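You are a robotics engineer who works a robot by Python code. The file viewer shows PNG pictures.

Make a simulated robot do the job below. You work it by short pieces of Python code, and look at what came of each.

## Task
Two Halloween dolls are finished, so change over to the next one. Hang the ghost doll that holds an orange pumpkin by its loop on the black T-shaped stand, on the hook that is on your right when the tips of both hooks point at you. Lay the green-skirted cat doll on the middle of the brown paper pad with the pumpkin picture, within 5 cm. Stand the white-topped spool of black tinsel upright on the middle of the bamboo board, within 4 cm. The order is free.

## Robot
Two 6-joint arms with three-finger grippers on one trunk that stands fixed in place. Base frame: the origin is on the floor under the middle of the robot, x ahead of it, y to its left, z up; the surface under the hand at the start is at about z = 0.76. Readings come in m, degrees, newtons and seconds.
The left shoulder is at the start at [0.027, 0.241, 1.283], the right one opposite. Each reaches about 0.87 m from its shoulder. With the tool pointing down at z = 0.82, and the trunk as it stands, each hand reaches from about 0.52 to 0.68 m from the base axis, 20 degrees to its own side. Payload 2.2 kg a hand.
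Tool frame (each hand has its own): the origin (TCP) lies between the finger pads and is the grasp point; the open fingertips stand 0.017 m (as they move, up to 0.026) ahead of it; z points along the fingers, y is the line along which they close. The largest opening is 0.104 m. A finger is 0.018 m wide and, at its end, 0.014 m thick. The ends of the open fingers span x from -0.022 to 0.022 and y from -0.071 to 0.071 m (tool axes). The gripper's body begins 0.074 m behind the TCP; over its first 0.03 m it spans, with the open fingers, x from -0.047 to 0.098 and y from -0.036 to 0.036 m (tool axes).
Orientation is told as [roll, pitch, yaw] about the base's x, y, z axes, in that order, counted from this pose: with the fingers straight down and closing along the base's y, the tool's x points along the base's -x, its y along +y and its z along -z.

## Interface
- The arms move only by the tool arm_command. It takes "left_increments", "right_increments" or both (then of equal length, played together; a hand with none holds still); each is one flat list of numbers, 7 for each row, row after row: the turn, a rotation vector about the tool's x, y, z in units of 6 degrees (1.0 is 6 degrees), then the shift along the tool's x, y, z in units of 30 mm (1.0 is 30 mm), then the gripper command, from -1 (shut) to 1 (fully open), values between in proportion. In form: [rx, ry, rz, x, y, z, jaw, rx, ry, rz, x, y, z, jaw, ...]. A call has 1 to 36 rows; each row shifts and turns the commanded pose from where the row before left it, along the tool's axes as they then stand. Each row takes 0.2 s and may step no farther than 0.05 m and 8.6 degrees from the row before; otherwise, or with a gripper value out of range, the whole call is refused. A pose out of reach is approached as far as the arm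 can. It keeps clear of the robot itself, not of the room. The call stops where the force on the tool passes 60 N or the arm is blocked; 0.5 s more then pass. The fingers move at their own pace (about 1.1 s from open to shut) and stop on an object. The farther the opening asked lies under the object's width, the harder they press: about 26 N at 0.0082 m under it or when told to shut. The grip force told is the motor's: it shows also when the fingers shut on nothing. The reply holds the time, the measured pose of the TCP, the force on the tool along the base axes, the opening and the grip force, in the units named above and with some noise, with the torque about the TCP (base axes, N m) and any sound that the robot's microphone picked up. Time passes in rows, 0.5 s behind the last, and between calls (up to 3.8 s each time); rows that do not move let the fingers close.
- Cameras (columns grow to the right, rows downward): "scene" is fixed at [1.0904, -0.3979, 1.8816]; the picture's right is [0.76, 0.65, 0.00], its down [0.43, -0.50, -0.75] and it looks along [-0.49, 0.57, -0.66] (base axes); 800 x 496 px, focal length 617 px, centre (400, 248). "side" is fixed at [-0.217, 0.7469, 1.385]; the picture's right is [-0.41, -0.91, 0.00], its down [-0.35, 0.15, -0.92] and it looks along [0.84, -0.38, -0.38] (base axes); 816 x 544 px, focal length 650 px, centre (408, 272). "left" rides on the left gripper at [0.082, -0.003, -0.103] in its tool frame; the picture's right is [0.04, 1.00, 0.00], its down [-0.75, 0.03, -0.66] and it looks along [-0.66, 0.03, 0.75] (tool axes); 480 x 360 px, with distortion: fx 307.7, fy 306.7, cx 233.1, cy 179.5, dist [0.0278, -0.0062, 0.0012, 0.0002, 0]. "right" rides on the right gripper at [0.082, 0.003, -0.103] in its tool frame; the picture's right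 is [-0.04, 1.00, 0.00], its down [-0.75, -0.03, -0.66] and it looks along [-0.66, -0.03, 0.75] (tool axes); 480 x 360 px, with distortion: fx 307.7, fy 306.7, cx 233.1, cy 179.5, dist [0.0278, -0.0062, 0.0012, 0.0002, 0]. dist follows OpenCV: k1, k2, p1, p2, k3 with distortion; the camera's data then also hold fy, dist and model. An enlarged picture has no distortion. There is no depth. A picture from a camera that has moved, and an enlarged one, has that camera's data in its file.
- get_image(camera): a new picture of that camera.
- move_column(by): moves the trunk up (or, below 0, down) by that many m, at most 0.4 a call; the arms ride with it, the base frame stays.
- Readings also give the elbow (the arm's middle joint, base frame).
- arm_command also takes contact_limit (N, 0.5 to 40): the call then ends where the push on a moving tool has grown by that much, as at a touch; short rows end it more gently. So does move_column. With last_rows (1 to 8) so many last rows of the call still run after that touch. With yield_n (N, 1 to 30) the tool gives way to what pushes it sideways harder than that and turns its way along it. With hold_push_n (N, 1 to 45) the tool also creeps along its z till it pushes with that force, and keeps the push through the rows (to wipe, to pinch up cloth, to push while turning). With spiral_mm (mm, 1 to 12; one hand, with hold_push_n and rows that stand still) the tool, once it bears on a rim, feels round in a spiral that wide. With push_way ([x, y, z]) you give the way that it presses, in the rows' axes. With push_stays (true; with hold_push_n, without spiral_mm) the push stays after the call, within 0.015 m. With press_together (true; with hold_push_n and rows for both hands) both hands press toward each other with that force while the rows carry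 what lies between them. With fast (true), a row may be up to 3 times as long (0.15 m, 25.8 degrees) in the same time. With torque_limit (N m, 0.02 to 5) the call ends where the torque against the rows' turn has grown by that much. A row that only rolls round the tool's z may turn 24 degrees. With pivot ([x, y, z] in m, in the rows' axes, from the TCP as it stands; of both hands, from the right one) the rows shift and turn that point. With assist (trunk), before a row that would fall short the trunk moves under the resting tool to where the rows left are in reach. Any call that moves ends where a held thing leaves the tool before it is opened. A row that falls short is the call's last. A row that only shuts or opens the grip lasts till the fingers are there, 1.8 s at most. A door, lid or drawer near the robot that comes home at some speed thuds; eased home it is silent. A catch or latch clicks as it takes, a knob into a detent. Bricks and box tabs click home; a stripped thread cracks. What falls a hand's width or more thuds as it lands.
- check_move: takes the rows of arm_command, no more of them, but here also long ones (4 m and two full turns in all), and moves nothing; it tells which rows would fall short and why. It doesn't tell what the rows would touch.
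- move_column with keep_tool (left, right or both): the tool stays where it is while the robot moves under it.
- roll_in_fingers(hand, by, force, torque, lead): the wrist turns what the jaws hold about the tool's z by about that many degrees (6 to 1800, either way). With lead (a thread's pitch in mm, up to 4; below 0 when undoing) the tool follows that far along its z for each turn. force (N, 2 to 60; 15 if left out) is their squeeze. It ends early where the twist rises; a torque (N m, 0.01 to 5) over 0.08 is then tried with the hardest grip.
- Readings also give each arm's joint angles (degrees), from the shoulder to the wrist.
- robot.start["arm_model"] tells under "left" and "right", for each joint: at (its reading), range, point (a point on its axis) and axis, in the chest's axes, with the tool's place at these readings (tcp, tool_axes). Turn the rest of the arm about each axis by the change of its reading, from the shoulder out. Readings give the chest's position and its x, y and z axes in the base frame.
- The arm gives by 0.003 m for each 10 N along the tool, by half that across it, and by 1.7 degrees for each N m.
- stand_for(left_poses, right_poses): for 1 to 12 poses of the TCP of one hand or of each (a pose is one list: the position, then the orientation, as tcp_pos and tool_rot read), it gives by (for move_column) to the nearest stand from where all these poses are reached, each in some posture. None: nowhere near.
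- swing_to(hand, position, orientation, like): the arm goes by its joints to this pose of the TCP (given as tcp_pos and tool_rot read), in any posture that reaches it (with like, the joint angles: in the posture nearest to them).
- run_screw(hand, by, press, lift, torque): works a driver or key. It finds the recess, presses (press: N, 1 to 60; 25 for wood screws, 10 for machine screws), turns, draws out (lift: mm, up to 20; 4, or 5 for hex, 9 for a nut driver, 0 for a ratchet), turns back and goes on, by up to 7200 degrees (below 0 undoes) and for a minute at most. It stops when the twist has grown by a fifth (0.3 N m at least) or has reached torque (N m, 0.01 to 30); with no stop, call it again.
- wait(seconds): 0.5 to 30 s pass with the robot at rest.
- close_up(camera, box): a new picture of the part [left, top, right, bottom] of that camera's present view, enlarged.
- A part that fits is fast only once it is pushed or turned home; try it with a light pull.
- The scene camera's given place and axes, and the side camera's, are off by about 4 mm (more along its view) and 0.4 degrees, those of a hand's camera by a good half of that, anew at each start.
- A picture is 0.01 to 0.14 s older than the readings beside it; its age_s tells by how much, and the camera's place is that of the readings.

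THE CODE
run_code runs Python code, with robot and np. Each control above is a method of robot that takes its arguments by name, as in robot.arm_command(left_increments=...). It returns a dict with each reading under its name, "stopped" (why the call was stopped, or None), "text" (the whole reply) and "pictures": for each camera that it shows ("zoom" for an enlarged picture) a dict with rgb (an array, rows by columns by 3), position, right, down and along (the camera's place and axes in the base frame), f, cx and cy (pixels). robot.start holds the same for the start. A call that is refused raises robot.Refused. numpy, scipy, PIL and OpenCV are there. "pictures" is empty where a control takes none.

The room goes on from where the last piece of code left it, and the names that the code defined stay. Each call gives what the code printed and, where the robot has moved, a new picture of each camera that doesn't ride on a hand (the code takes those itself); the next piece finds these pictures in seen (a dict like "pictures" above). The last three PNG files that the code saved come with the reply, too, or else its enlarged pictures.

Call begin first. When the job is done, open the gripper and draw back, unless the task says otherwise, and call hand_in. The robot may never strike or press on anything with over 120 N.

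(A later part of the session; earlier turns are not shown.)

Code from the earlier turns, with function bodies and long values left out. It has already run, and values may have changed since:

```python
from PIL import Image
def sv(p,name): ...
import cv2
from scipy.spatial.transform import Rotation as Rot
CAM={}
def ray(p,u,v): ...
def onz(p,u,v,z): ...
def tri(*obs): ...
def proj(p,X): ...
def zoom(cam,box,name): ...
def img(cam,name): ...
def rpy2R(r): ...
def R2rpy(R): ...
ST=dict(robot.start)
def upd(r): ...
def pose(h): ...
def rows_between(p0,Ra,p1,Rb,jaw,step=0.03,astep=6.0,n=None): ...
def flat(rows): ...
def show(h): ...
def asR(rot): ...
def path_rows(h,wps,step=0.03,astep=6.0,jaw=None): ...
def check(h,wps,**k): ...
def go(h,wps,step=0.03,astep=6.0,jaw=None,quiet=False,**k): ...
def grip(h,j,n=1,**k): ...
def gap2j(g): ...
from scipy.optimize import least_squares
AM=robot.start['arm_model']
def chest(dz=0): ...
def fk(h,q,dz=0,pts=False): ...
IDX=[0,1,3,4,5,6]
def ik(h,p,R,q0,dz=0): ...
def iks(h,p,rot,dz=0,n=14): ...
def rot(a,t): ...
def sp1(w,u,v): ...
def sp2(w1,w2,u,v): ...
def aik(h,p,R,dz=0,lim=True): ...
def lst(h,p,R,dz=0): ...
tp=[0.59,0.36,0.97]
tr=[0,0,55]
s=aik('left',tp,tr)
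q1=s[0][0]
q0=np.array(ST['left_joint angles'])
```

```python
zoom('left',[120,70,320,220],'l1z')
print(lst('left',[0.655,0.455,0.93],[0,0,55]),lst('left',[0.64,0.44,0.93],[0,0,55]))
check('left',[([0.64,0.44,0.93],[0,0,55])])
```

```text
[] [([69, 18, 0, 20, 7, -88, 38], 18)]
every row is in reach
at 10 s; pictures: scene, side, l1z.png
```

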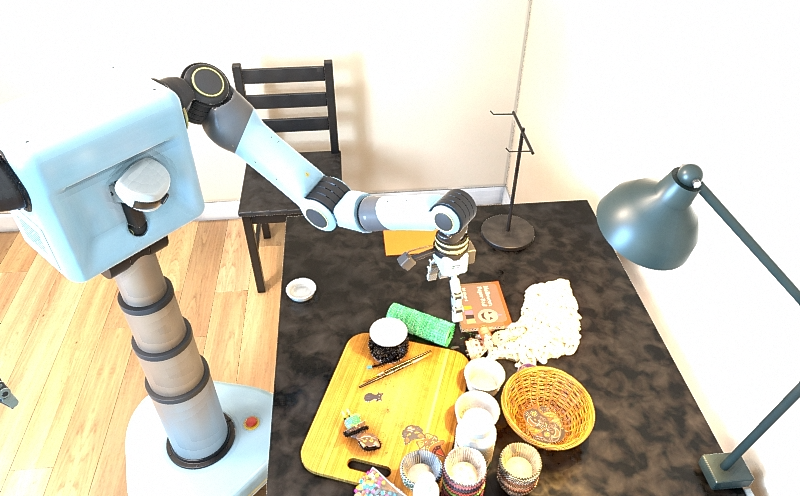

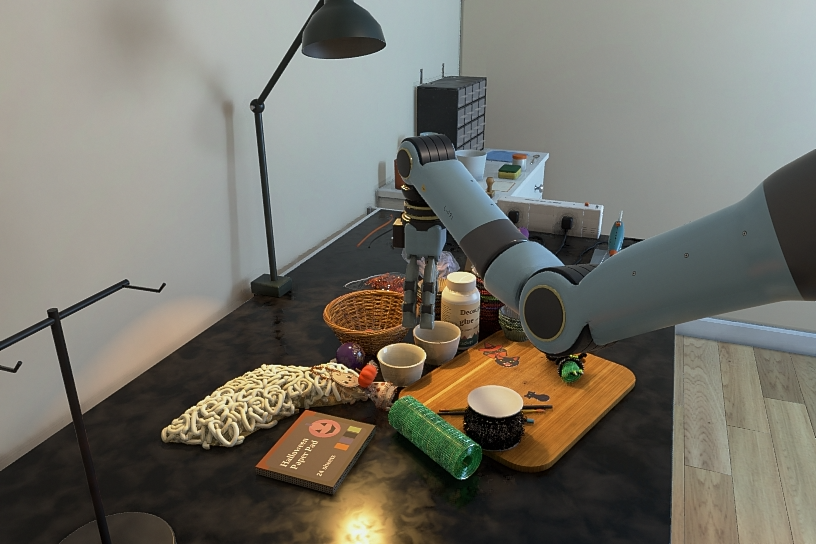

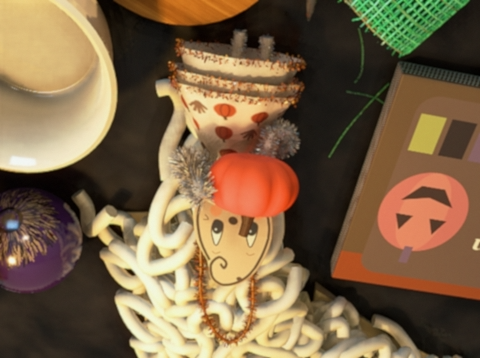

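```python
go('left',[([0.635,0.43,0.925],[0,0,55])])
img('left','l2')
zoom('left',[130,0,330,150],'l2z')
go('left',[([0.60,0.46,0.925],[0,0,20])])
img('left','l3')
```

```text
left pos [0.6353, 0.4299, 0.9252] rot [0.0, 0.0, 55.1] F [0.0, 0.0, -0.4] M [0.01, 0.01, -0.01] gap 0.104 gf 0.1 q [63.1, 17.3, 0.0, 30.0, 8.1, -92.8, 40.2] elb [0.3319, 0.3427, 1.1504] stop None
left pos [0.5995, 0.4599, 0.9256] rot [-0.2, 0.0, 19.8] F [0.6, -0.4, 0.5] M [0.01, 0.01, 0.03] gap 0.104 gf 0.1 q [53.3, 22.1, 0.0, 46.9, 13.8, -100.4, 4.6] elb [0.2966, 0.3699, 1.1081] stop None
at 13 s; pictures: scene, side, l2.png, l2z.png, l3.png
```

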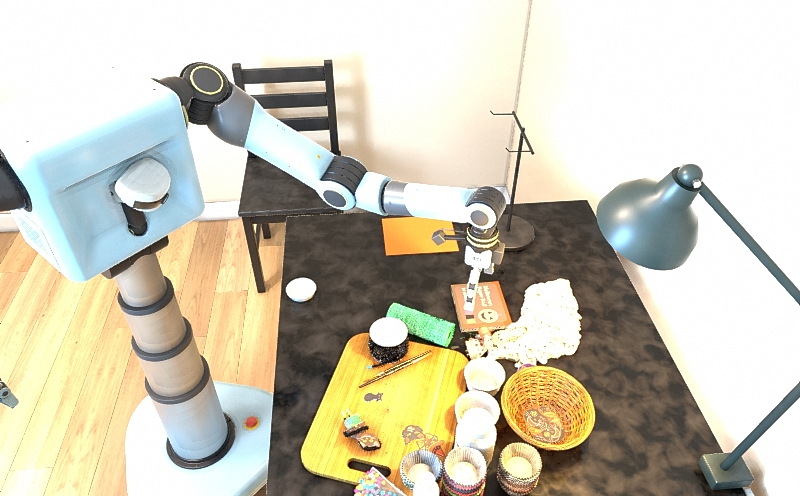

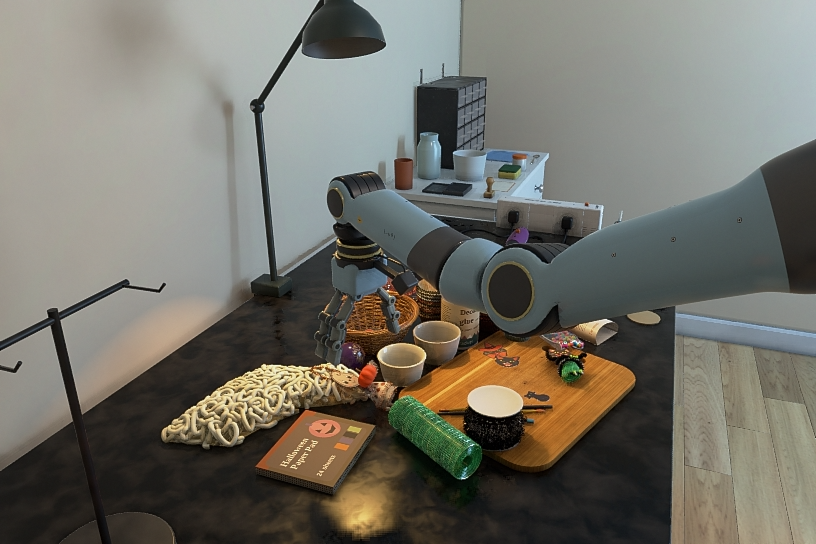

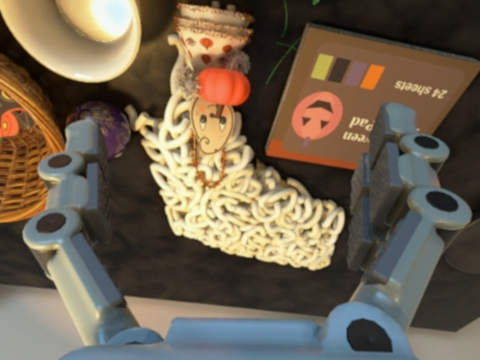

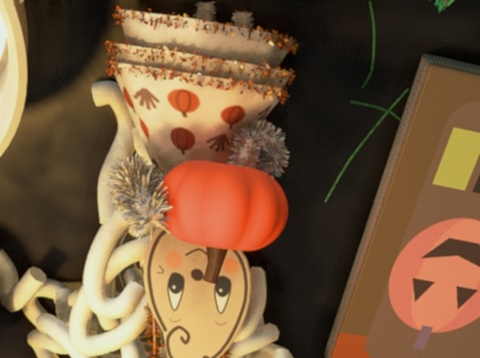

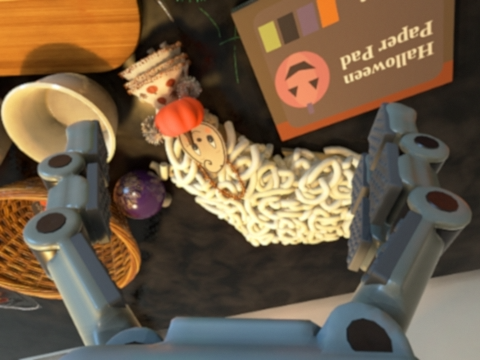

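```python
zoom('left',[80,30,320,210],'l3z')
def big(name,box,s,out,grid=True):
    im=Image.fromarray(CAM[name]['rgb']).crop(box).resize(((box[2]-box[0])*s,(box[3]-box[1])*s),Image.BICUBIC)
    a=np.array(im).copy()
    if grid:
        st=20 if (box[2]-box[0])<=300 else 50
        for u in range((box[0]//st+1)*st,box[2],st):
            x=int((u-box[0]+0.5)*s);a[:10,x]=(0,255,255);cv2.putText(a,str(u),(x-12,22),0,0.35,(0,255,255),1)
        for v in range((box[1]//st+1)*st,box[3],st):
            y=int((v-box[1]+0.5)*s);a[y,:10]=(0,255,255);cv2.putText(a,str(v),(12,y+4),0,0.35,(0,255,255),1)
    Image.fromarray(a).save(out)
big('l1z',(120,10,340,358),3,'o1.png');big('l3z',(60,10,380,358),3,'o2.png')
```

```text
at 13 s; pictures: l3z.png, o1.png, o2.png
```

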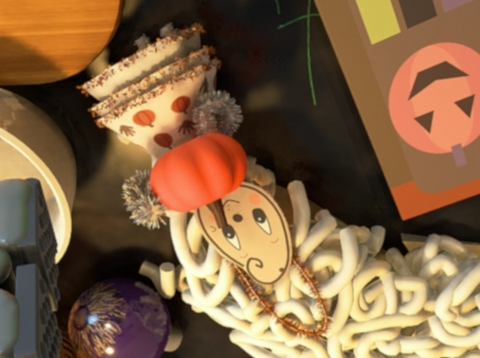

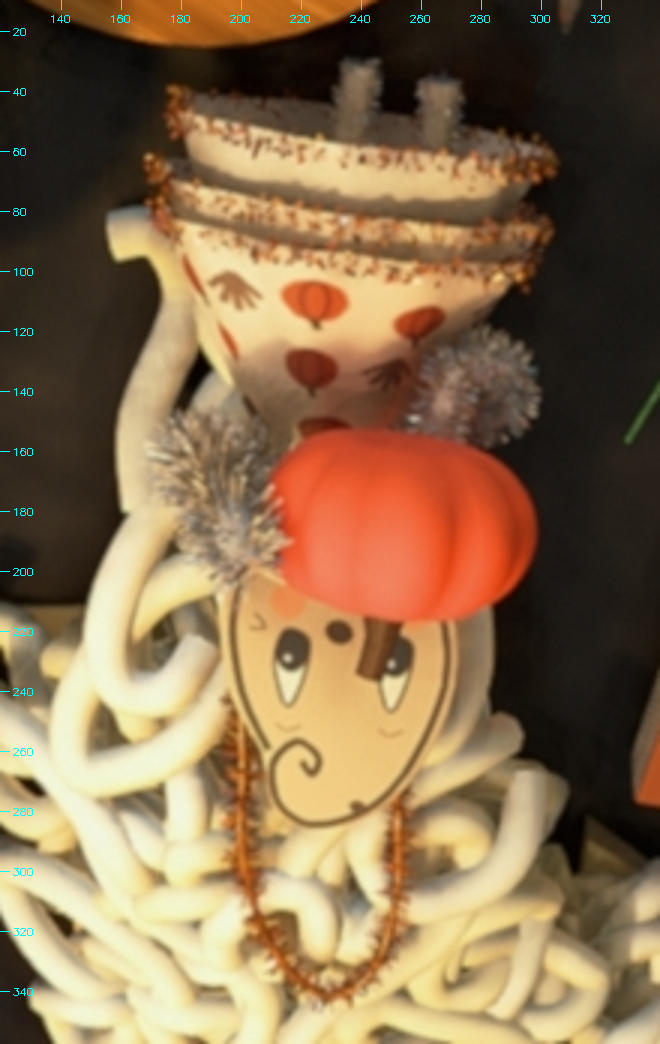

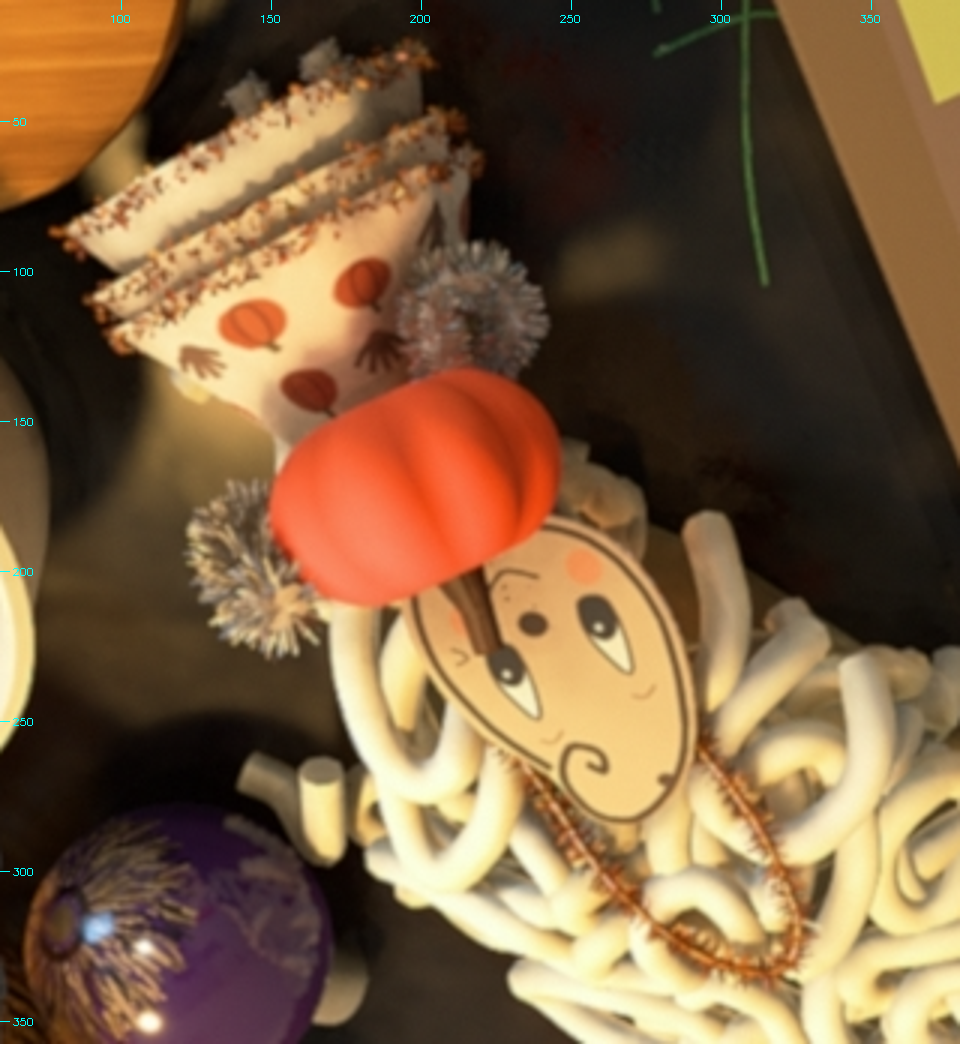

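```python
OBS={
'nose':dict(l1z=(233,220),l3z=(237,217),l2z=(198,273),g_sc=(359,254),g_si=(374,309)),
'prA':dict(l1z=(224.5,109.5),l3z=(143.5,117),l2z=(184,101),g_sc=(210,301)),
'prB':dict(l1z=(223.5,132),l3z=(162,139),l2z=(182,138),g_sc=(242,298)),
'prC':dict(l1z=(259.5,117),l3z=(180,104),l2z=(233,115)),
'looptip':dict(l1z=(229,341),l3z=(318,333),g_sc=(547,192),g_si=(113,235)),
'curl':dict(l1z=(223,266),l3z=(260,266),g_sc=(420,241),g_si=(287,267)),
'stem':dict(l1z=(243,234),l3z=(222,226),l2z=(209,280),g_sc=(327,201),g_si=(413,235)),
'pumpkin':dict(l1z=(254,184),l3z=(198,171),l2z=(225,206),g_sc=(262,215),g_si=(492,278)),
'footL':dict(l1z=(240,32),l3z=(141,38),l2z=(206,5)),
'footR':dict(l1z=(266,38),l3z=(167,27),l2z=(243,15)),
'armL':dict(l1z=(193,175),l3z=(145,199),l2z=(140,196)),
'armR':dict(l1z=(279,138),l3z=(217,115),l2z=(260,149)),
'headtop':dict(l1z=(225,285),l3z=(270,283)),
}
for k,o in OBS.items():
    x,e=tri(*[(CAM[c],*uv) for c,uv in o.items() if c[0]=='l'])
    print(k,x,e,{c:np.round(proj(CAM[c],x)-uv,0).tolist() for c,uv in o.items() if c[0]=='g'})
for uv in [(178,46),(303,64),(170,66),(302,88),(173,80),(296,102)]: print('skirt edge',onz(CAM['l1z'],*uv,0.785))
for uv in [(199,250),(200,285),(207,320),(229,341),(250,320),(253,280),(194,215),(272,215)]: print('loop',onz(CAM['l1z'],*uv,0.81))
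```

```text
nose [0.6717 0.4567 0.8033] [0.0012, 0.0002, 0.0014] {'g_sc': [21.0, -9.0], 'g_si': [3.0, 13.0]}
prA [0.6435 0.4091 0.8   ] [0.0012, 0.0004, 0.0015] {'g_sc': [21.0, -8.0]}
prB [0.6504 0.4179 0.7992] [0.001, 0.0004, 0.0013] {'g_sc': [21.0, -9.0]}
prC [0.6338 0.4209 0.7979] [0.0011, 0.0003, 0.0014] {}
looptip [0.713  0.5119 0.8148] [0.0, 0.0] {'g_sc': [27.0, -3.0], 'g_si': [-4.0, 14.0]}
curl [0.6906 0.4739 0.807 ] [0.0001, 0.0001] {'g_sc': [36.0, -5.0], 'g_si': [-2.0, 20.0]}
stem [0.6607 0.4494 0.8291] [0.001, 0.0003, 0.0012] {'g_sc': [22.0, -9.0], 'g_si': [4.0, 11.0]}
pumpkin [0.6453 0.4347 0.8219] [0.0011, 0.0004, 0.0015] {'g_sc': [23.0, -6.0], 'g_si': [6.0, 11.0]}
footL [0.6291 0.3973 0.7629] [0.0011, 0.0005, 0.0013] {}
footR [0.621  0.4062 0.762 ] [0.0013, 0.0004, 0.0015] {}
armL [0.6651 0.4187 0.8207] [0.0016, 0.0008, 0.0019] {}
armR [0.6332 0.4351 0.7958] [0.0011, 0.0006, 0.0013] {}
headtop [0.6934 0.4801 0.8132] [0.0001, 0.0001] {}
skirt edge [0.6488 0.3801 0.785 ]
skirt edge [0.6094 0.4147 0.785 ]
skirt edge [0.6571 0.3854 0.785 ]
skirt edge [0.6155 0.424  0.785 ]
skirt edge [0.6599 0.3912 0.785 ]
skirt edge [0.6212 0.4283 0.785 ]
loop [0.6926 0.4576 0.81  ]
loop [0.7054 0.4758 0.81  ]
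loop [0.7167 0.4973 0.81  ]
loop [0.7161 0.5161 0.81  ]
loop [0.6983 0.509  0.81  ]
loop [0.6818 0.4869 0.81  ]
loop [0.6824 0.4399 0.81  ]
loop [0.6529 0.4587 0.81  ]
at 13 s; pictures: none, as the robot has not moved
```

```python
def fitcircle(obs,x0):
    def f(x):
        out=[]
        for p,pts in obs:
            for uv in pts:
                X=onz(p,*uv,x[2]);out.append(np.hypot(X[0]-x[0],X[1]-x[1])-x[3])
        return out
    s=least_squares(f,x0);return s.x,np.abs(s.fun).max()
bowl=fitcircle([(CAM['l1z'],[(117,85),(110,40),(95,3),(108,128),(75,160),(30,171)]),(CAM['l2'],[(141,20),(130,60),(90,82),(45,62),(10,20)]),(CAM['l3'],[(2,112),(20,88),(60,81),(100,103),(118,135)]),(CAM['g_si'],[(561,150),(600,87),(700,57),(620,208),(730,223)])],[0.70,0.35,0.81,0.04])
print(bowl)
def ortho(p,z,x0,x1,y0,y1,res=0.0004):
    xs=np.arange(x1,x0,-res);ys=np.arange(y1,y0,-res)
    Y,X=np.meshgrid(ys,xs);P=np.stack([X,Y,np.full_like(X,z)],-1)-np.array(p['position'])
    a=P@np.array(p['right']);b=P@np.array(p['down']);c=P@np.array(p['along']);a=a/c;b=b/c
    if p.get('dist') is not None and np.any(p['dist']):
        k1,k2,p1,p2,_=p['dist'];r2=a*a+b*b;f=1+k1*r2+k2*r2*r2
        a,b=a*f+2*p1*a*b+p2*(r2+2*a*a),b*f+p1*(r2+2*b*b)+2*p2*a*b
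    im=cv2.remap(p['rgb'],(p['cx']+p['f']*a).astype('f4'),(p['cy']+p.get('fy',p['f'])*b).astype('f4'),cv2.INTER_CUBIC)
    st=0.02 if x1-x0<0.3 else 0.05
    for x in np.arange(np.ceil(x0/st)*st,x1,st):
        r=int((x1-x)/res);cv2.putText(im,'%.2f'%x,(2,r-2),0,0.38,(0,255,255),1)
        for y in np.arange(np.ceil(y0/st)*st,y1,st):
            cv2.circle(im,(int((y1-y)/res),r),1,(0,255,255),-1)
    for y in np.arange(np.ceil(y0/st)*st,y1,st): cv2.putText(im,'%.2f'%y,(int((y1-y)/res)-14,12),0,0.38,(0,255,255),1)
    return im
Image.fromarray(ortho(CAM['l1'],0.775,0.54,0.76,0.30,0.54,0.0003)).save('o1.png')
Image.fromarray(ortho(CAM['l3'],0.785,0.54,0.76,0.30,0.54,0.0003)).save('o2.png')
```

```text
(array([0.7006, 0.3491, 0.8135, 0.0427]), np.float64(0.004696468405524512))
at 13 s; pictures: o1.png, o2.png
```

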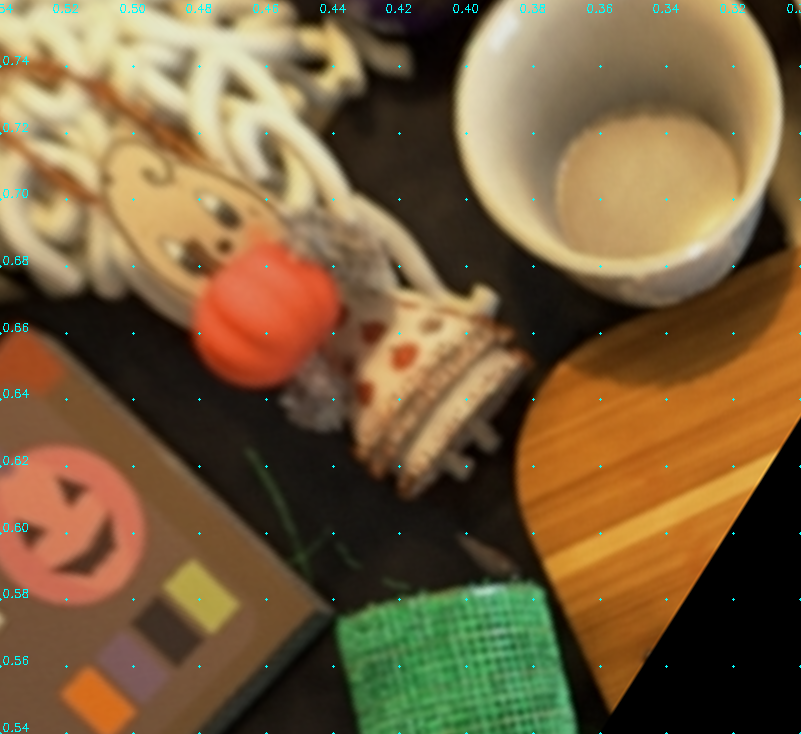

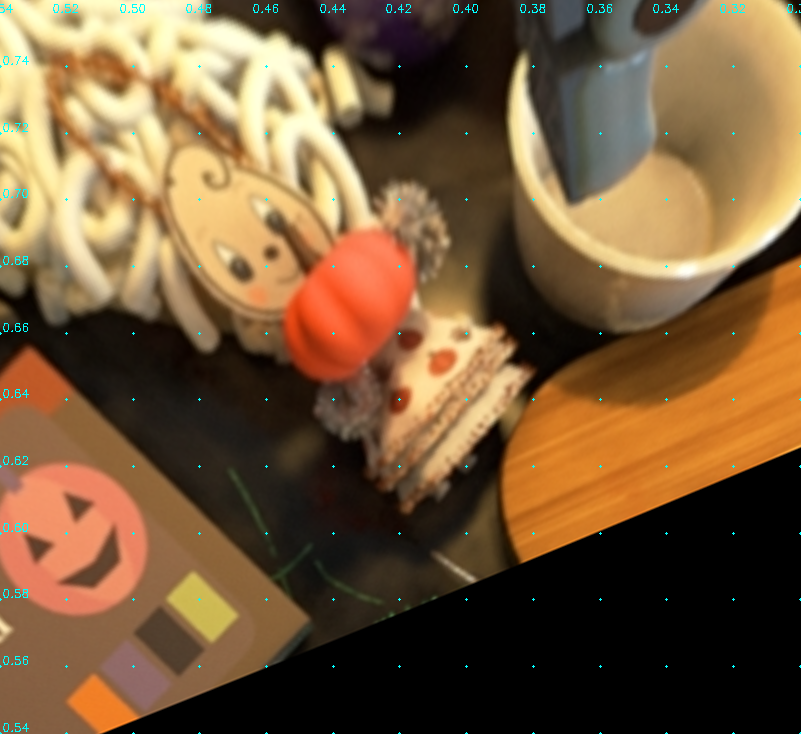

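```python
Gp=np.array([0.6510,0.4298,0.828]);GR=rpy2R([0,-14,53])
for d in(0.10,0.07,0.0): print(d,lst('left',Gp-GR[:,2]*d,GR),lst('left',Gp-GR[:,2]*d,GR,-0.05))
go('left',[(Gp-GR[:,2]*0.07,GR)],jaw=gap2j(0.068),step=0.015,astep=4)
img('left','l4')
zoom('side',[295,300,445,400],'z1')
zoom('scene',[425,280,555,380],'z2')
```

```text
0.1 [([50, 14, 0, 55, -1, -94, 44], 20)] [([52, 14, 0, 60, -1, -101, 43], 13)]
0.07 [([50, 14, 0, 49, -1, -88, 44], 26)] [([52, 14, 0, 55, 0, -96, 43], 19)]
0.0 [([59, 13, 0, 20, -3, -68, 43], 17)] [([54, 14, 0, 38, -1, -81, 43], 33)]
left pos [0.6424, 0.4171, 0.8951] rot [0.4, -14.4, 53.0] F [-0.7, 0.0, 0.3] M [0.02, -0.02, 0.01] gap 0.068 gf 0.0 q [50.1, 13.4, 0.0, 49.3, -1.4, -88.4, 43.5] elb [0.2972, 0.3193, 1.0839] stop None
at 15 s; pictures: scene, side, l4.png, z1.png, z2.png
```

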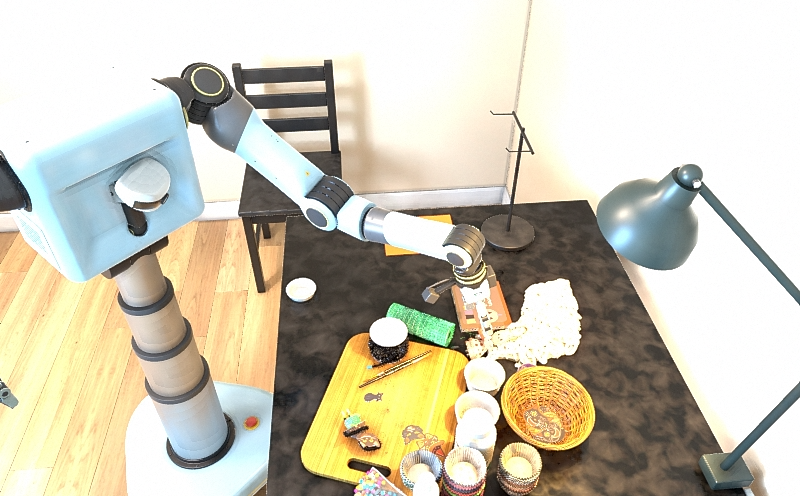

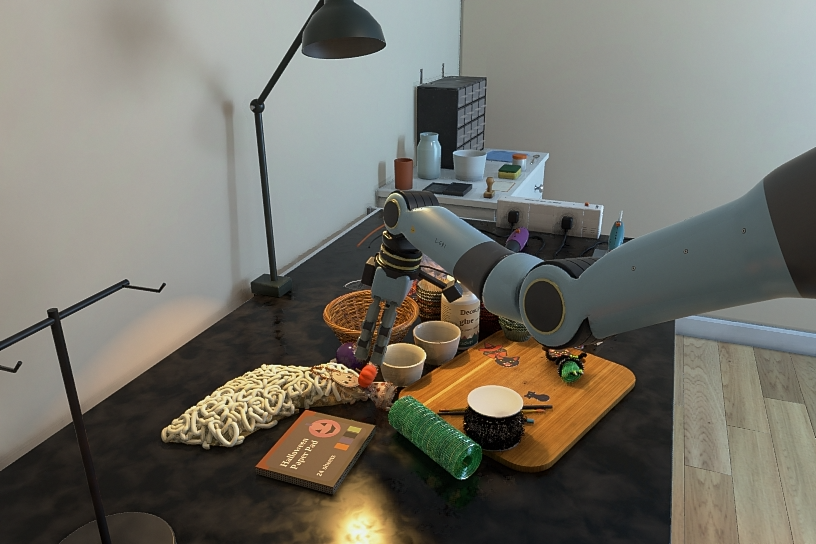

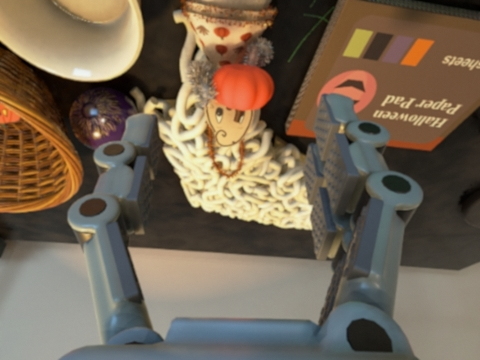

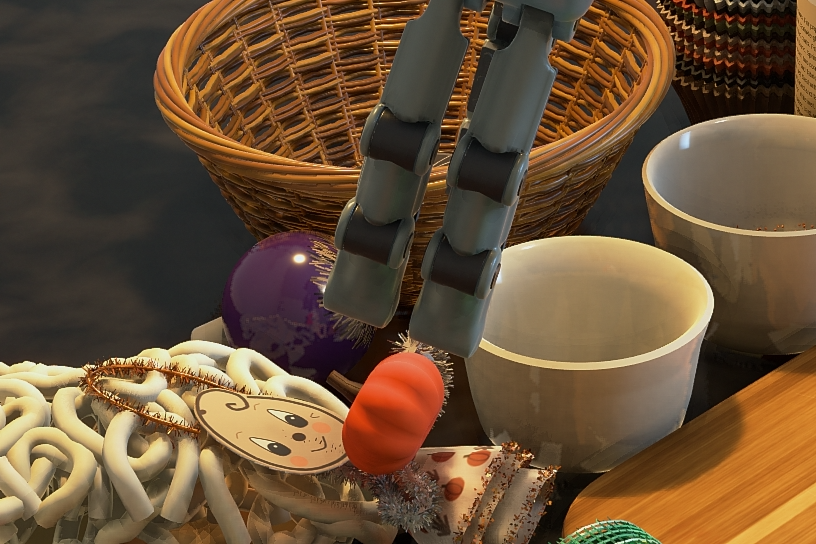

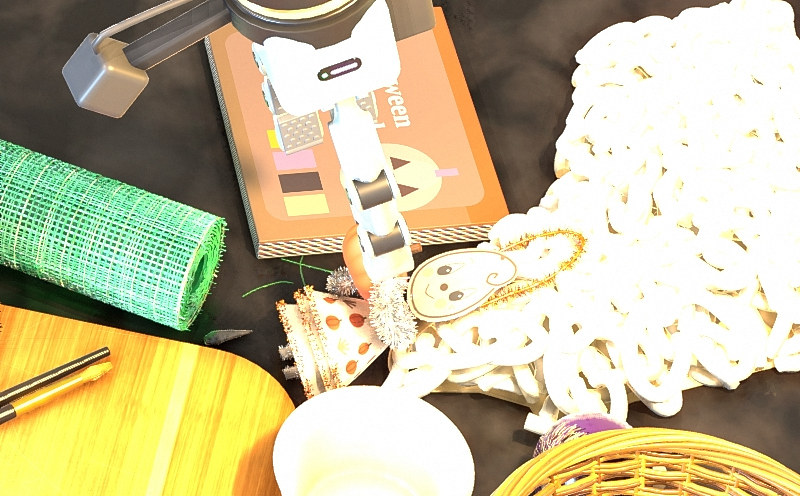

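```python
r=upd(robot.move_column(by=-0.04,keep_tool='left'));show('left');print(ST['chest position'],ST['chest axes'])
go('left',[(Gp-GR[:,2]*0.025,GR)],step=0.008,contact_limit=3)
img('left','l5')
p,R=pose('left')
for k in('pumpkin','armL','armR','nose','looptip'):
    x,e=tri(*[(CAM[c],*uv) for c,uv in OBS[k].items() if c[0]=='l']);print(k,R.T@(x-p),proj(CAM['l5'],x))
zoom('side',[295,300,445,400],'z1')
zoom('scene',[425,290,555,390],'z2')
```

```text
left pos [0.6426, 0.4172, 0.8955] rot [0.4, -14.4, 52.7] F [-0.5, 0.0, -0.2] M [0.0, 0.0, 0.04] gap 0.068 gf 0.0 q [51.1, 14.0, 0.0, 55.6, -0.9, -94.9, 42.8] elb [0.3019, 0.3225, 1.0464] stop None
[0.0106, -0.0002, 1.2443] [[0.9992, 0.0, -0.0397], [0.0, 1.0, 0.0], [0.0397, 0.0, 0.9992]]
left pos [0.6463, 0.4242, 0.8509] rot [0.1, -14.0, 53.3] F [-0.2, 0.0, 0.5] M [0.02, -0.01, 0.04] gap 0.068 gf 0.1 q [51.6, 14.0, 0.0, 46.7, -0.7, -86.6, 43.5] elb [0.3045, 0.3221, 1.0508] stop None
pumpkin [-0.0006  0.007   0.03  ] [249.9357 132.5611]
armL [ 0.0007 -0.0184  0.0309] [199.7038 127.6419]
armR [0.0124 0.017  0.0537] [268.6562  88.5175]
nose [-0.0286 -0.001   0.0562] [231.986  147.4422]
looptip [-0.0982 -0.0012  0.0617] [228.3728 215.4987]
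at 19 s; pictures: scene, side, l5.png, z1.png, z2.png
```

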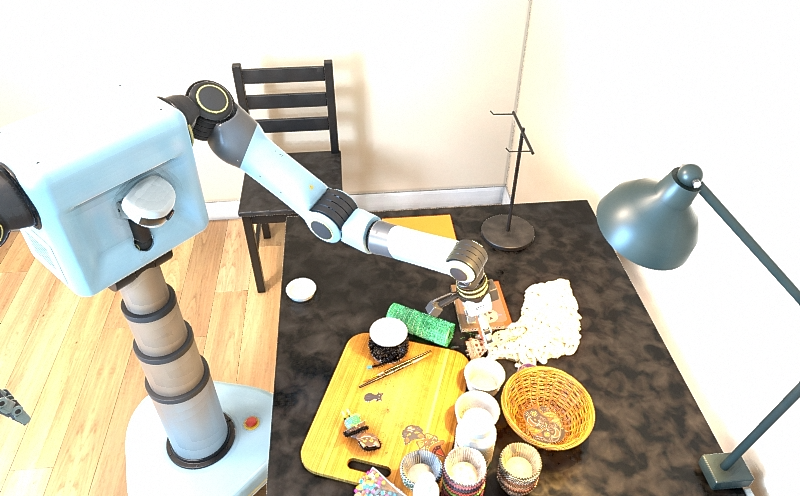

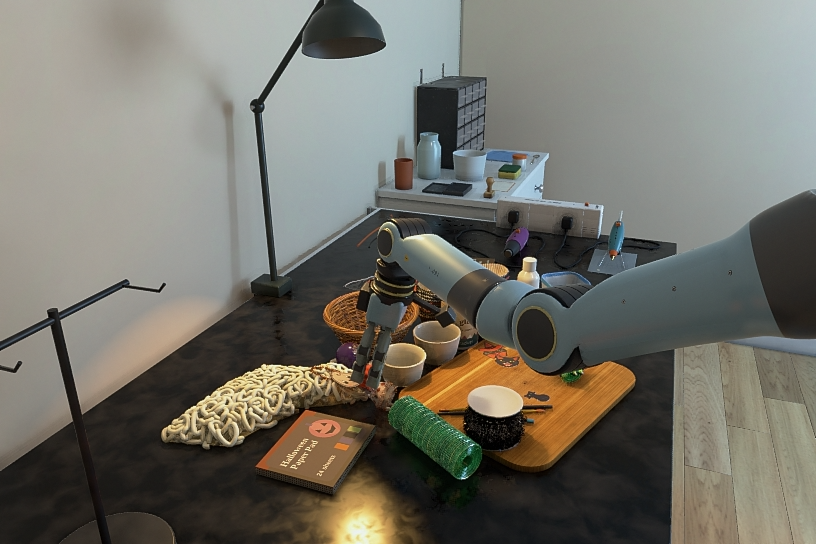

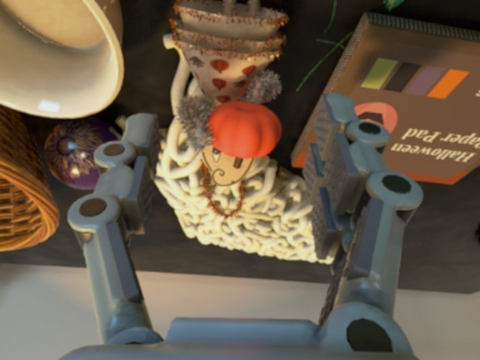

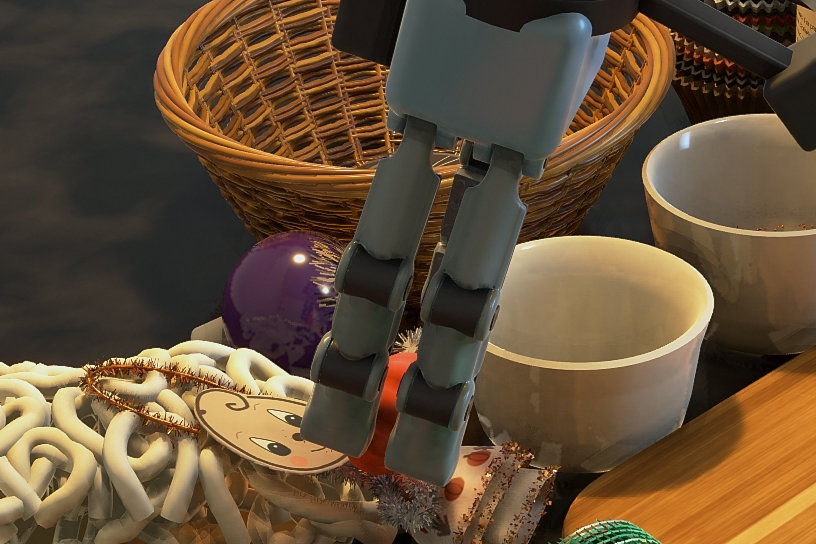

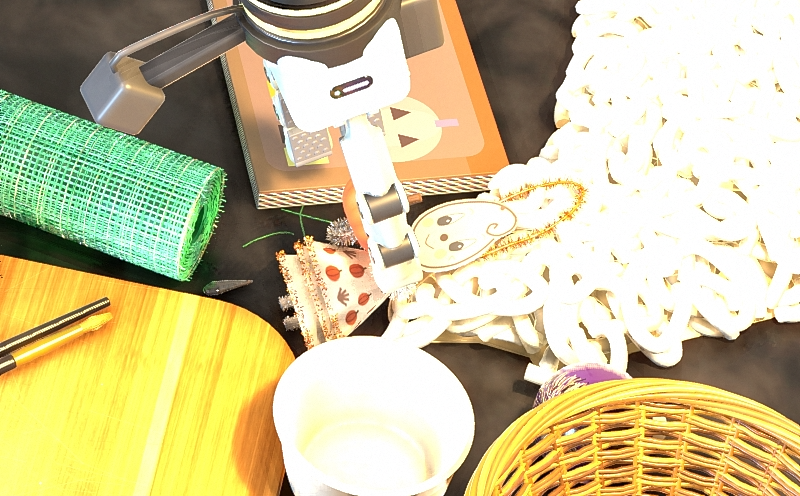

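```python
go('left',[(Gp+GR[:,2]*0.0-GR[:,1]*0.001,GR)],step=0.005,contact_limit=3)
img('left','l6')
for g in(0.058,0.052,0.048,0.044,0.040,0.036,0.032):
    grip('left',gap2j(g),2)
    if ST['left_finger_force']>6: break
img('left','l7')
```

```text
left pos [0.6519, 0.428, 0.8288] rot [-0.3, -13.9, 52.9] F [-0.5, 0.9, -0.4] M [-0.02, 0.0, 0.01] gap 0.068 gf 0.0 q [53.8, 14.0, 0.0, 38.5, -0.5, -80.3, 42.7] elb [0.3105, 0.3247, 1.0616] stop None
left pos [0.6516, 0.4279, 0.829] rot [-0.2, -13.9, 52.9] F [-0.1, 0.9, -1.2] M [0.02, 0.02, 0.01] gap 0.0579 gf 0.0 q [53.5, 14.0, 0.0, 38.9, -0.5, -80.6, 42.7] elb [0.312, 0.3233, 1.0614] stop None
left pos [0.6519, 0.4278, 0.8295] rot [-0.2, -13.9, 52.9] F [0.7, -0.1, 0.3] M [0.02, 0.0, 0.0] gap 0.0521 gf 0.0 q [53.7, 14.0, 0.0, 38.8, -0.5, -80.6, 42.7] elb [0.312, 0.3233, 1.0614] stop None
left pos [0.6528, 0.4283, 0.8285] rot [-0.2, -13.8, 52.9] F [0.3, 0.3, 0.1] M [-0.03, 0.01, -0.01] gap 0.0481 gf 0.1 q [53.8, 13.9, 0.0, 38.4, -0.6, -80.4, 42.7] elb [0.3121, 0.325, 1.0616] stop None
left pos [0.6519, 0.4283, 0.8298] rot [-0.2, -13.8, 52.9] F [-0.2, 0.1, -0.7] M [0.01, 0.02, 0.0] gap 0.0444 gf 0.5 q [53.8, 14.0, 0.0, 38.6, -0.5, -80.5, 42.7] elb [0.3121, 0.325, 1.0616] stop None
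left pos [0.6509, 0.4288, 0.8296] rot [0.0, -13.8, 52.9] F [-1.7, 0.1, 1.7] M [0.05, 0.06, 0.02] gap 0.0444 gf 10.1 q [53.8, 13.9, 0.0, 38.5, -0.6, -80.5, 42.7] elb [0.3121, 0.325, 1.0616] stop None
at 24 s; pictures: scene, side, l6.png, l7.png
```

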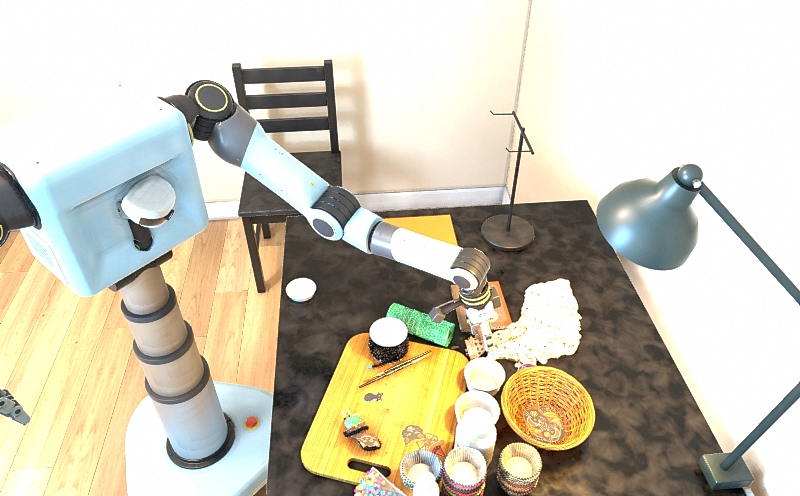

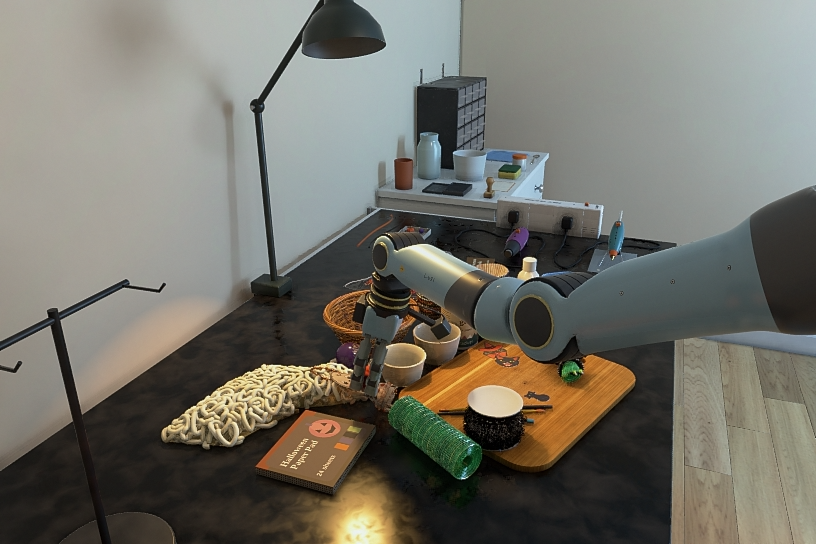

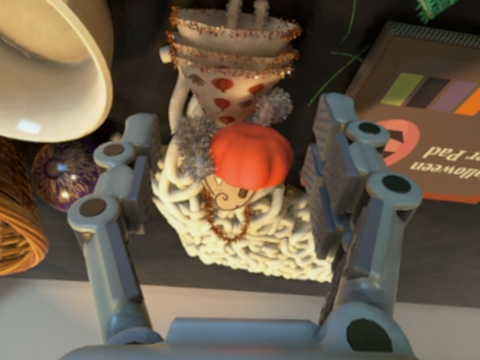

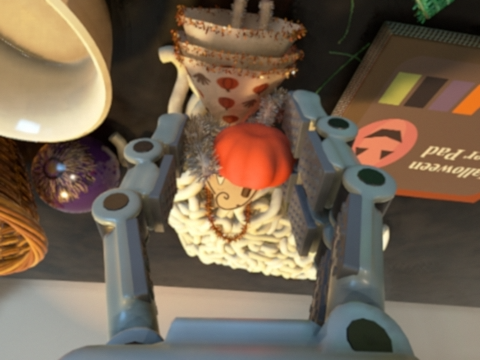

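```python
p,R=pose('left')
go('left',[(p+[0,0,0.03],None)],step=0.004)
img('left','l8')
zoom('side',[295,300,445,400],'z1')
zoom('scene',[425,280,585,380],'z2')
```

```text
left pos [0.6519, 0.43, 0.8584] rot [-0.1, -13.8, 52.9] F [0.0, -0.3, -0.2] M [0.05, -0.01, -0.04] gap 0.0444 gf 10.2 q [53.5, 14.5, 0.0, 44.3, -0.1, -86.0, 42.3] elb [0.3072, 0.3284, 1.0609] stop None
at 26 s; pictures: scene, side, l8.png, z1.png, z2.png
```

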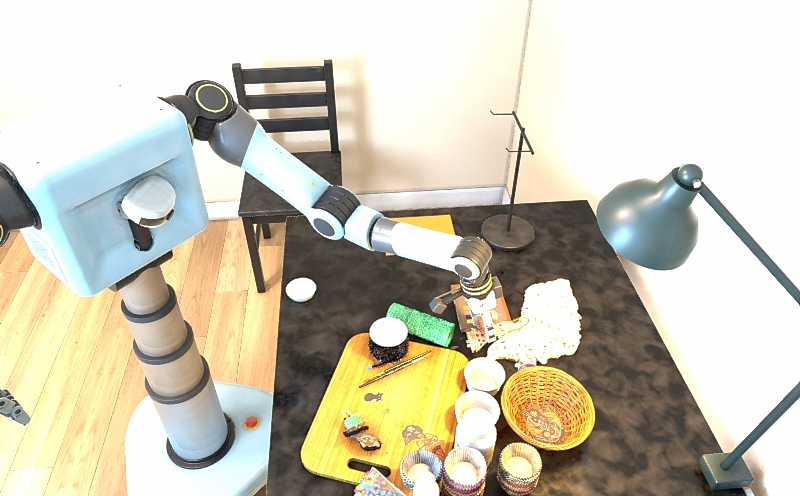

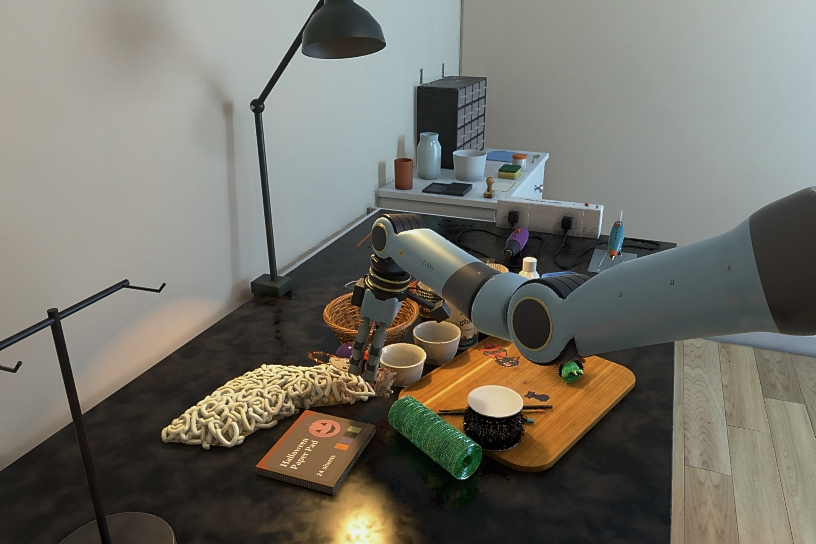

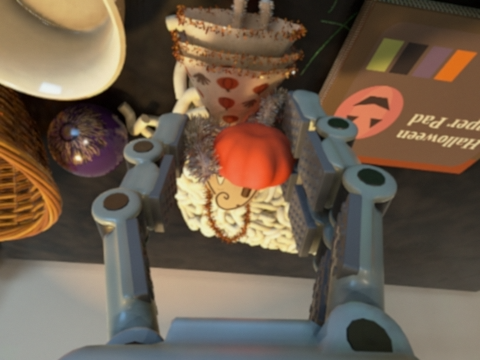

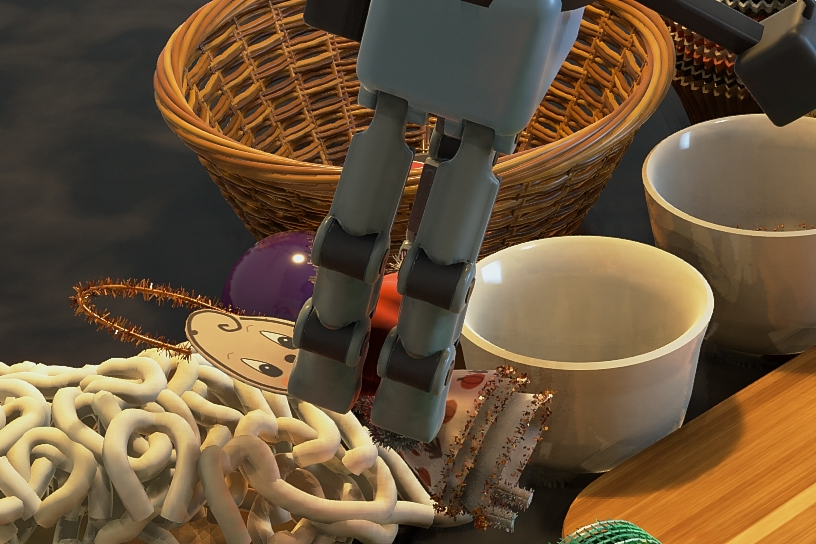

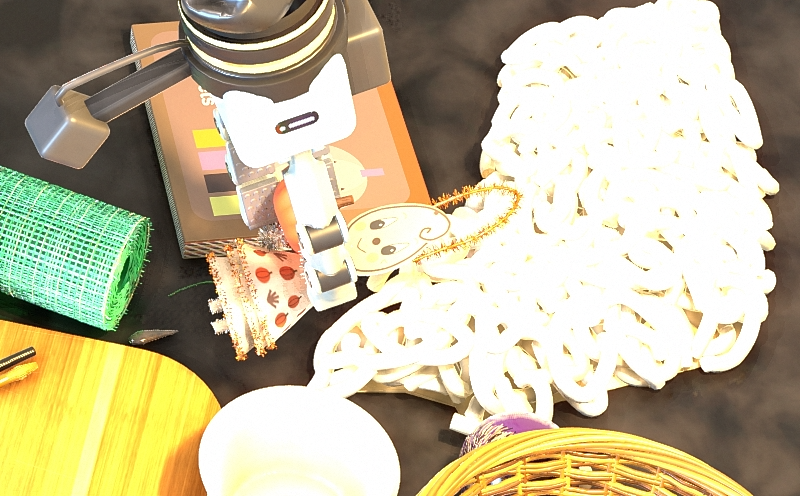

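```python
p,R=pose('left')
go('left',[(p+[-0.01,0,0.04],None)],step=0.01)
r=upd(robot.move_column(by=0.11));show('left');print(ST['chest position'],ST['chest axes'],r['stopped'])
from scipy.spatial.transform import Slerp
def sim(h,wps,n=6,dz=0):
    p,R=pose(h);q=np.array(ST[h+'_joint angles'])
    for p1,r1 in wps:
        p1=np.array(p1,float);R1=asR(r1);rv=Rot.from_matrix(R.T@R1).as_rotvec()
        for t in np.linspace(0,1,n+1)[1:]:
            pp=p+(p1-p)*t;RR=R@Rot.from_rotvec(rv*t).as_matrix()
            s=aik(h,pp,RR,dz,lim=False)
            if not s: print(pp,'none');continue
            q,m=min(s,key=lambda a:np.abs(a[0]-q).sum());P=fk(h,q,dz,pts=True)[2]
            print(np.round(pp,3),np.round(q).astype(int),int(m),'elb',np.round(P[3],2),'wr',np.round(P[5],2),'cam',np.round(pp+RR@[0.082,0,-0.103],2))
        p,R=p1,R1
HR=rpy2R([0,-90,45])
wps=[([0.56,0.54,1.03],[0,-60,48]),([0.425,0.655,1.025],HR)]
sim('left',wps);check('left',wps)
```

```text
left pos [0.6415, 0.4283, 0.8989] rot [-0.1, -13.8, 52.9] F [-0.3, 0.3, 0.1] M [0.04, 0.01, 0.04] gap 0.0444 gf 10.2 q [51.7, 15.5, 0.0, 54.6, 1.0, -94.7, 42.1] elb [0.3005, 0.3332, 1.0529] stop None
left pos [0.6428, 0.4293, 1.0084] rot [0.0, -13.8, 52.9] F [0.1, 0.2, -0.1] M [-0.01, -0.02, 0.03] gap 0.0444 gf 10.0 q [52.0, 15.2, 0.0, 51.6, 0.4, -93.4, 41.8] elb [0.2989, 0.3309, 1.1714] stop None
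[0.0048, 0.0003, 1.3516] [[0.9999, 0.0, -0.0116], [0.0, 1.0, 0.0002], [0.0116, -0.0002, 0.9999]] None
[0.629 0.448 1.012] [ 45  17   0  64  -2 -93  42] 22 elb [0.27 0.34 1.14] wr [0.58 0.39 1.21] cam [0.56 0.36 1.08]
[0.615 0.466 1.016] [ 38  18   0  74  -5 -90  42] 24 elb [0.25 0.35 1.11] wr [0.55 0.39 1.2 ] cam [0.54 0.37 1.07]
[0.601 0.485 1.019] [ 32  20   0  81  -7 -86  43] 29 elb [0.22 0.36 1.09] wr [0.52 0.39 1.19] cam [0.52 0.39 1.05]
[0.588 0.503 1.023] [ 26  23   0  87 -10 -81  45] 34 elb [0.19 0.37 1.08] wr [0.49 0.39 1.17] cam [0.5  0.4  1.04]
[0.574 0.522 1.026] [ 20  25   0  92 -13 -75  48] 40 elb [0.16 0.39 1.07] wr [0.46 0.4  1.16] cam [0.49 0.42 1.02]
[0.56 0.54 1.03] [ 15  28   0  94 -18 -68  52] 46 elb [0.13 0.4  1.06] wr [0.44 0.4  1.14] cam [0.47 0.44 1.01]
[0.538 0.559 1.029] [  8  32   0  97 -20 -63  58] 46 elb [0.09 0.42 1.07] wr [0.41 0.42 1.12] cam [0.45 0.46 1.  ]
[0.515 0.578 1.028] [  2  36   0  99 -23 -59  66] 44 elb [0.06 0.44 1.08] wr [0.38 0.43 1.1 ] cam [0.43 0.49 0.99]
[0.493 0.598 1.027] [ -4  41   0 100 -29 -55  76] 44 elb [0.03 0.46 1.09] wr [0.35 0.45 1.08] cam [0.41 0.51 0.97]
[0.47  0.617 1.027] [-10  45   0  99 -36 -53  87] 44 elb [0.01 0.48 1.11] wr [0.32 0.47 1.06] cam [0.39 0.53 0.96]
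[0.448 0.636 1.026] [-15  48   0  98 -45 -51  99] 46 elb [-0.01  0.5   1.12] wr [0.3  0.49 1.04] cam [0.37 0.56 0.95]
[0.425 0.655 1.025] [-20  50   0  95 -55 -51 112] 46 elb [-0.02  0.51  1.14] wr [0.27 0.51 1.02] cam [0.35 0.58 0.94]
every row is in reach
at 30 s; pictures: scene, side
```

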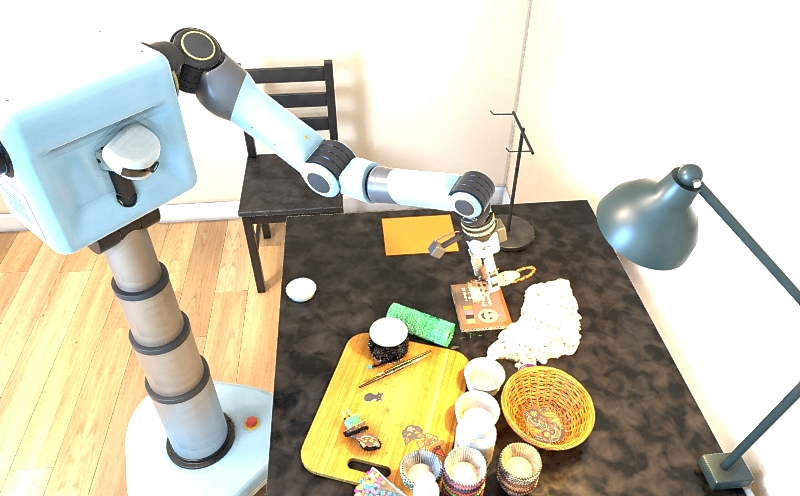

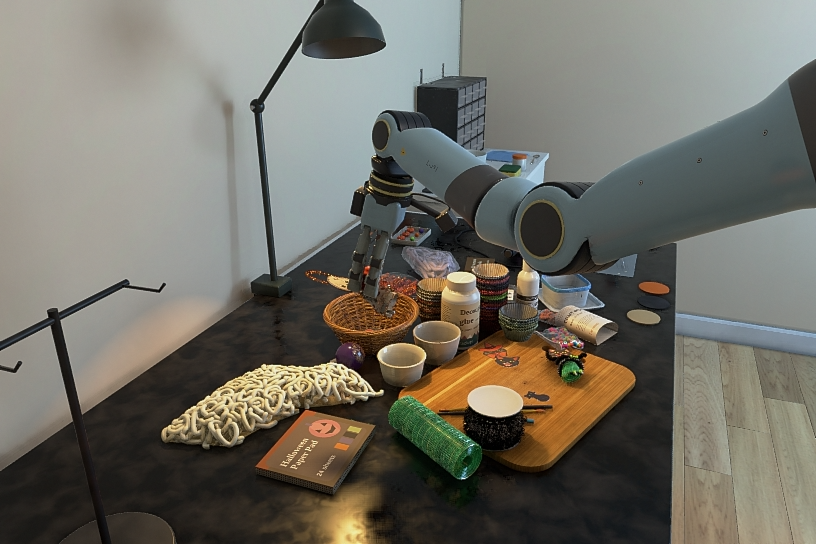

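```python
go('left',[([0.55,0.53,1.03],[0,-60,48]),([0.415,0.657,1.022],HR)],step=0.015,astep=3)
img('left','h0')
zoom('side',[100,240,250,340],'h0_si')
zoom('scene',[465,120,565,200],'h0_sc')
```

```text
left pos [0.4135, 0.656, 1.0223] rot [51.7, -89.9, -6.7] F [0.0, -0.3, -0.3] M [-0.02, 0.02, -0.03] gap 0.0444 gf 9.7 q [-22.1, 51.3, 0.0, 96.3, -55.5, -52.6, 113.8] elb [-0.0332, 0.5092, 1.1424] stop None
at 36 s; pictures: scene, side, h0.png, h0_si.png, h0_sc.png
```

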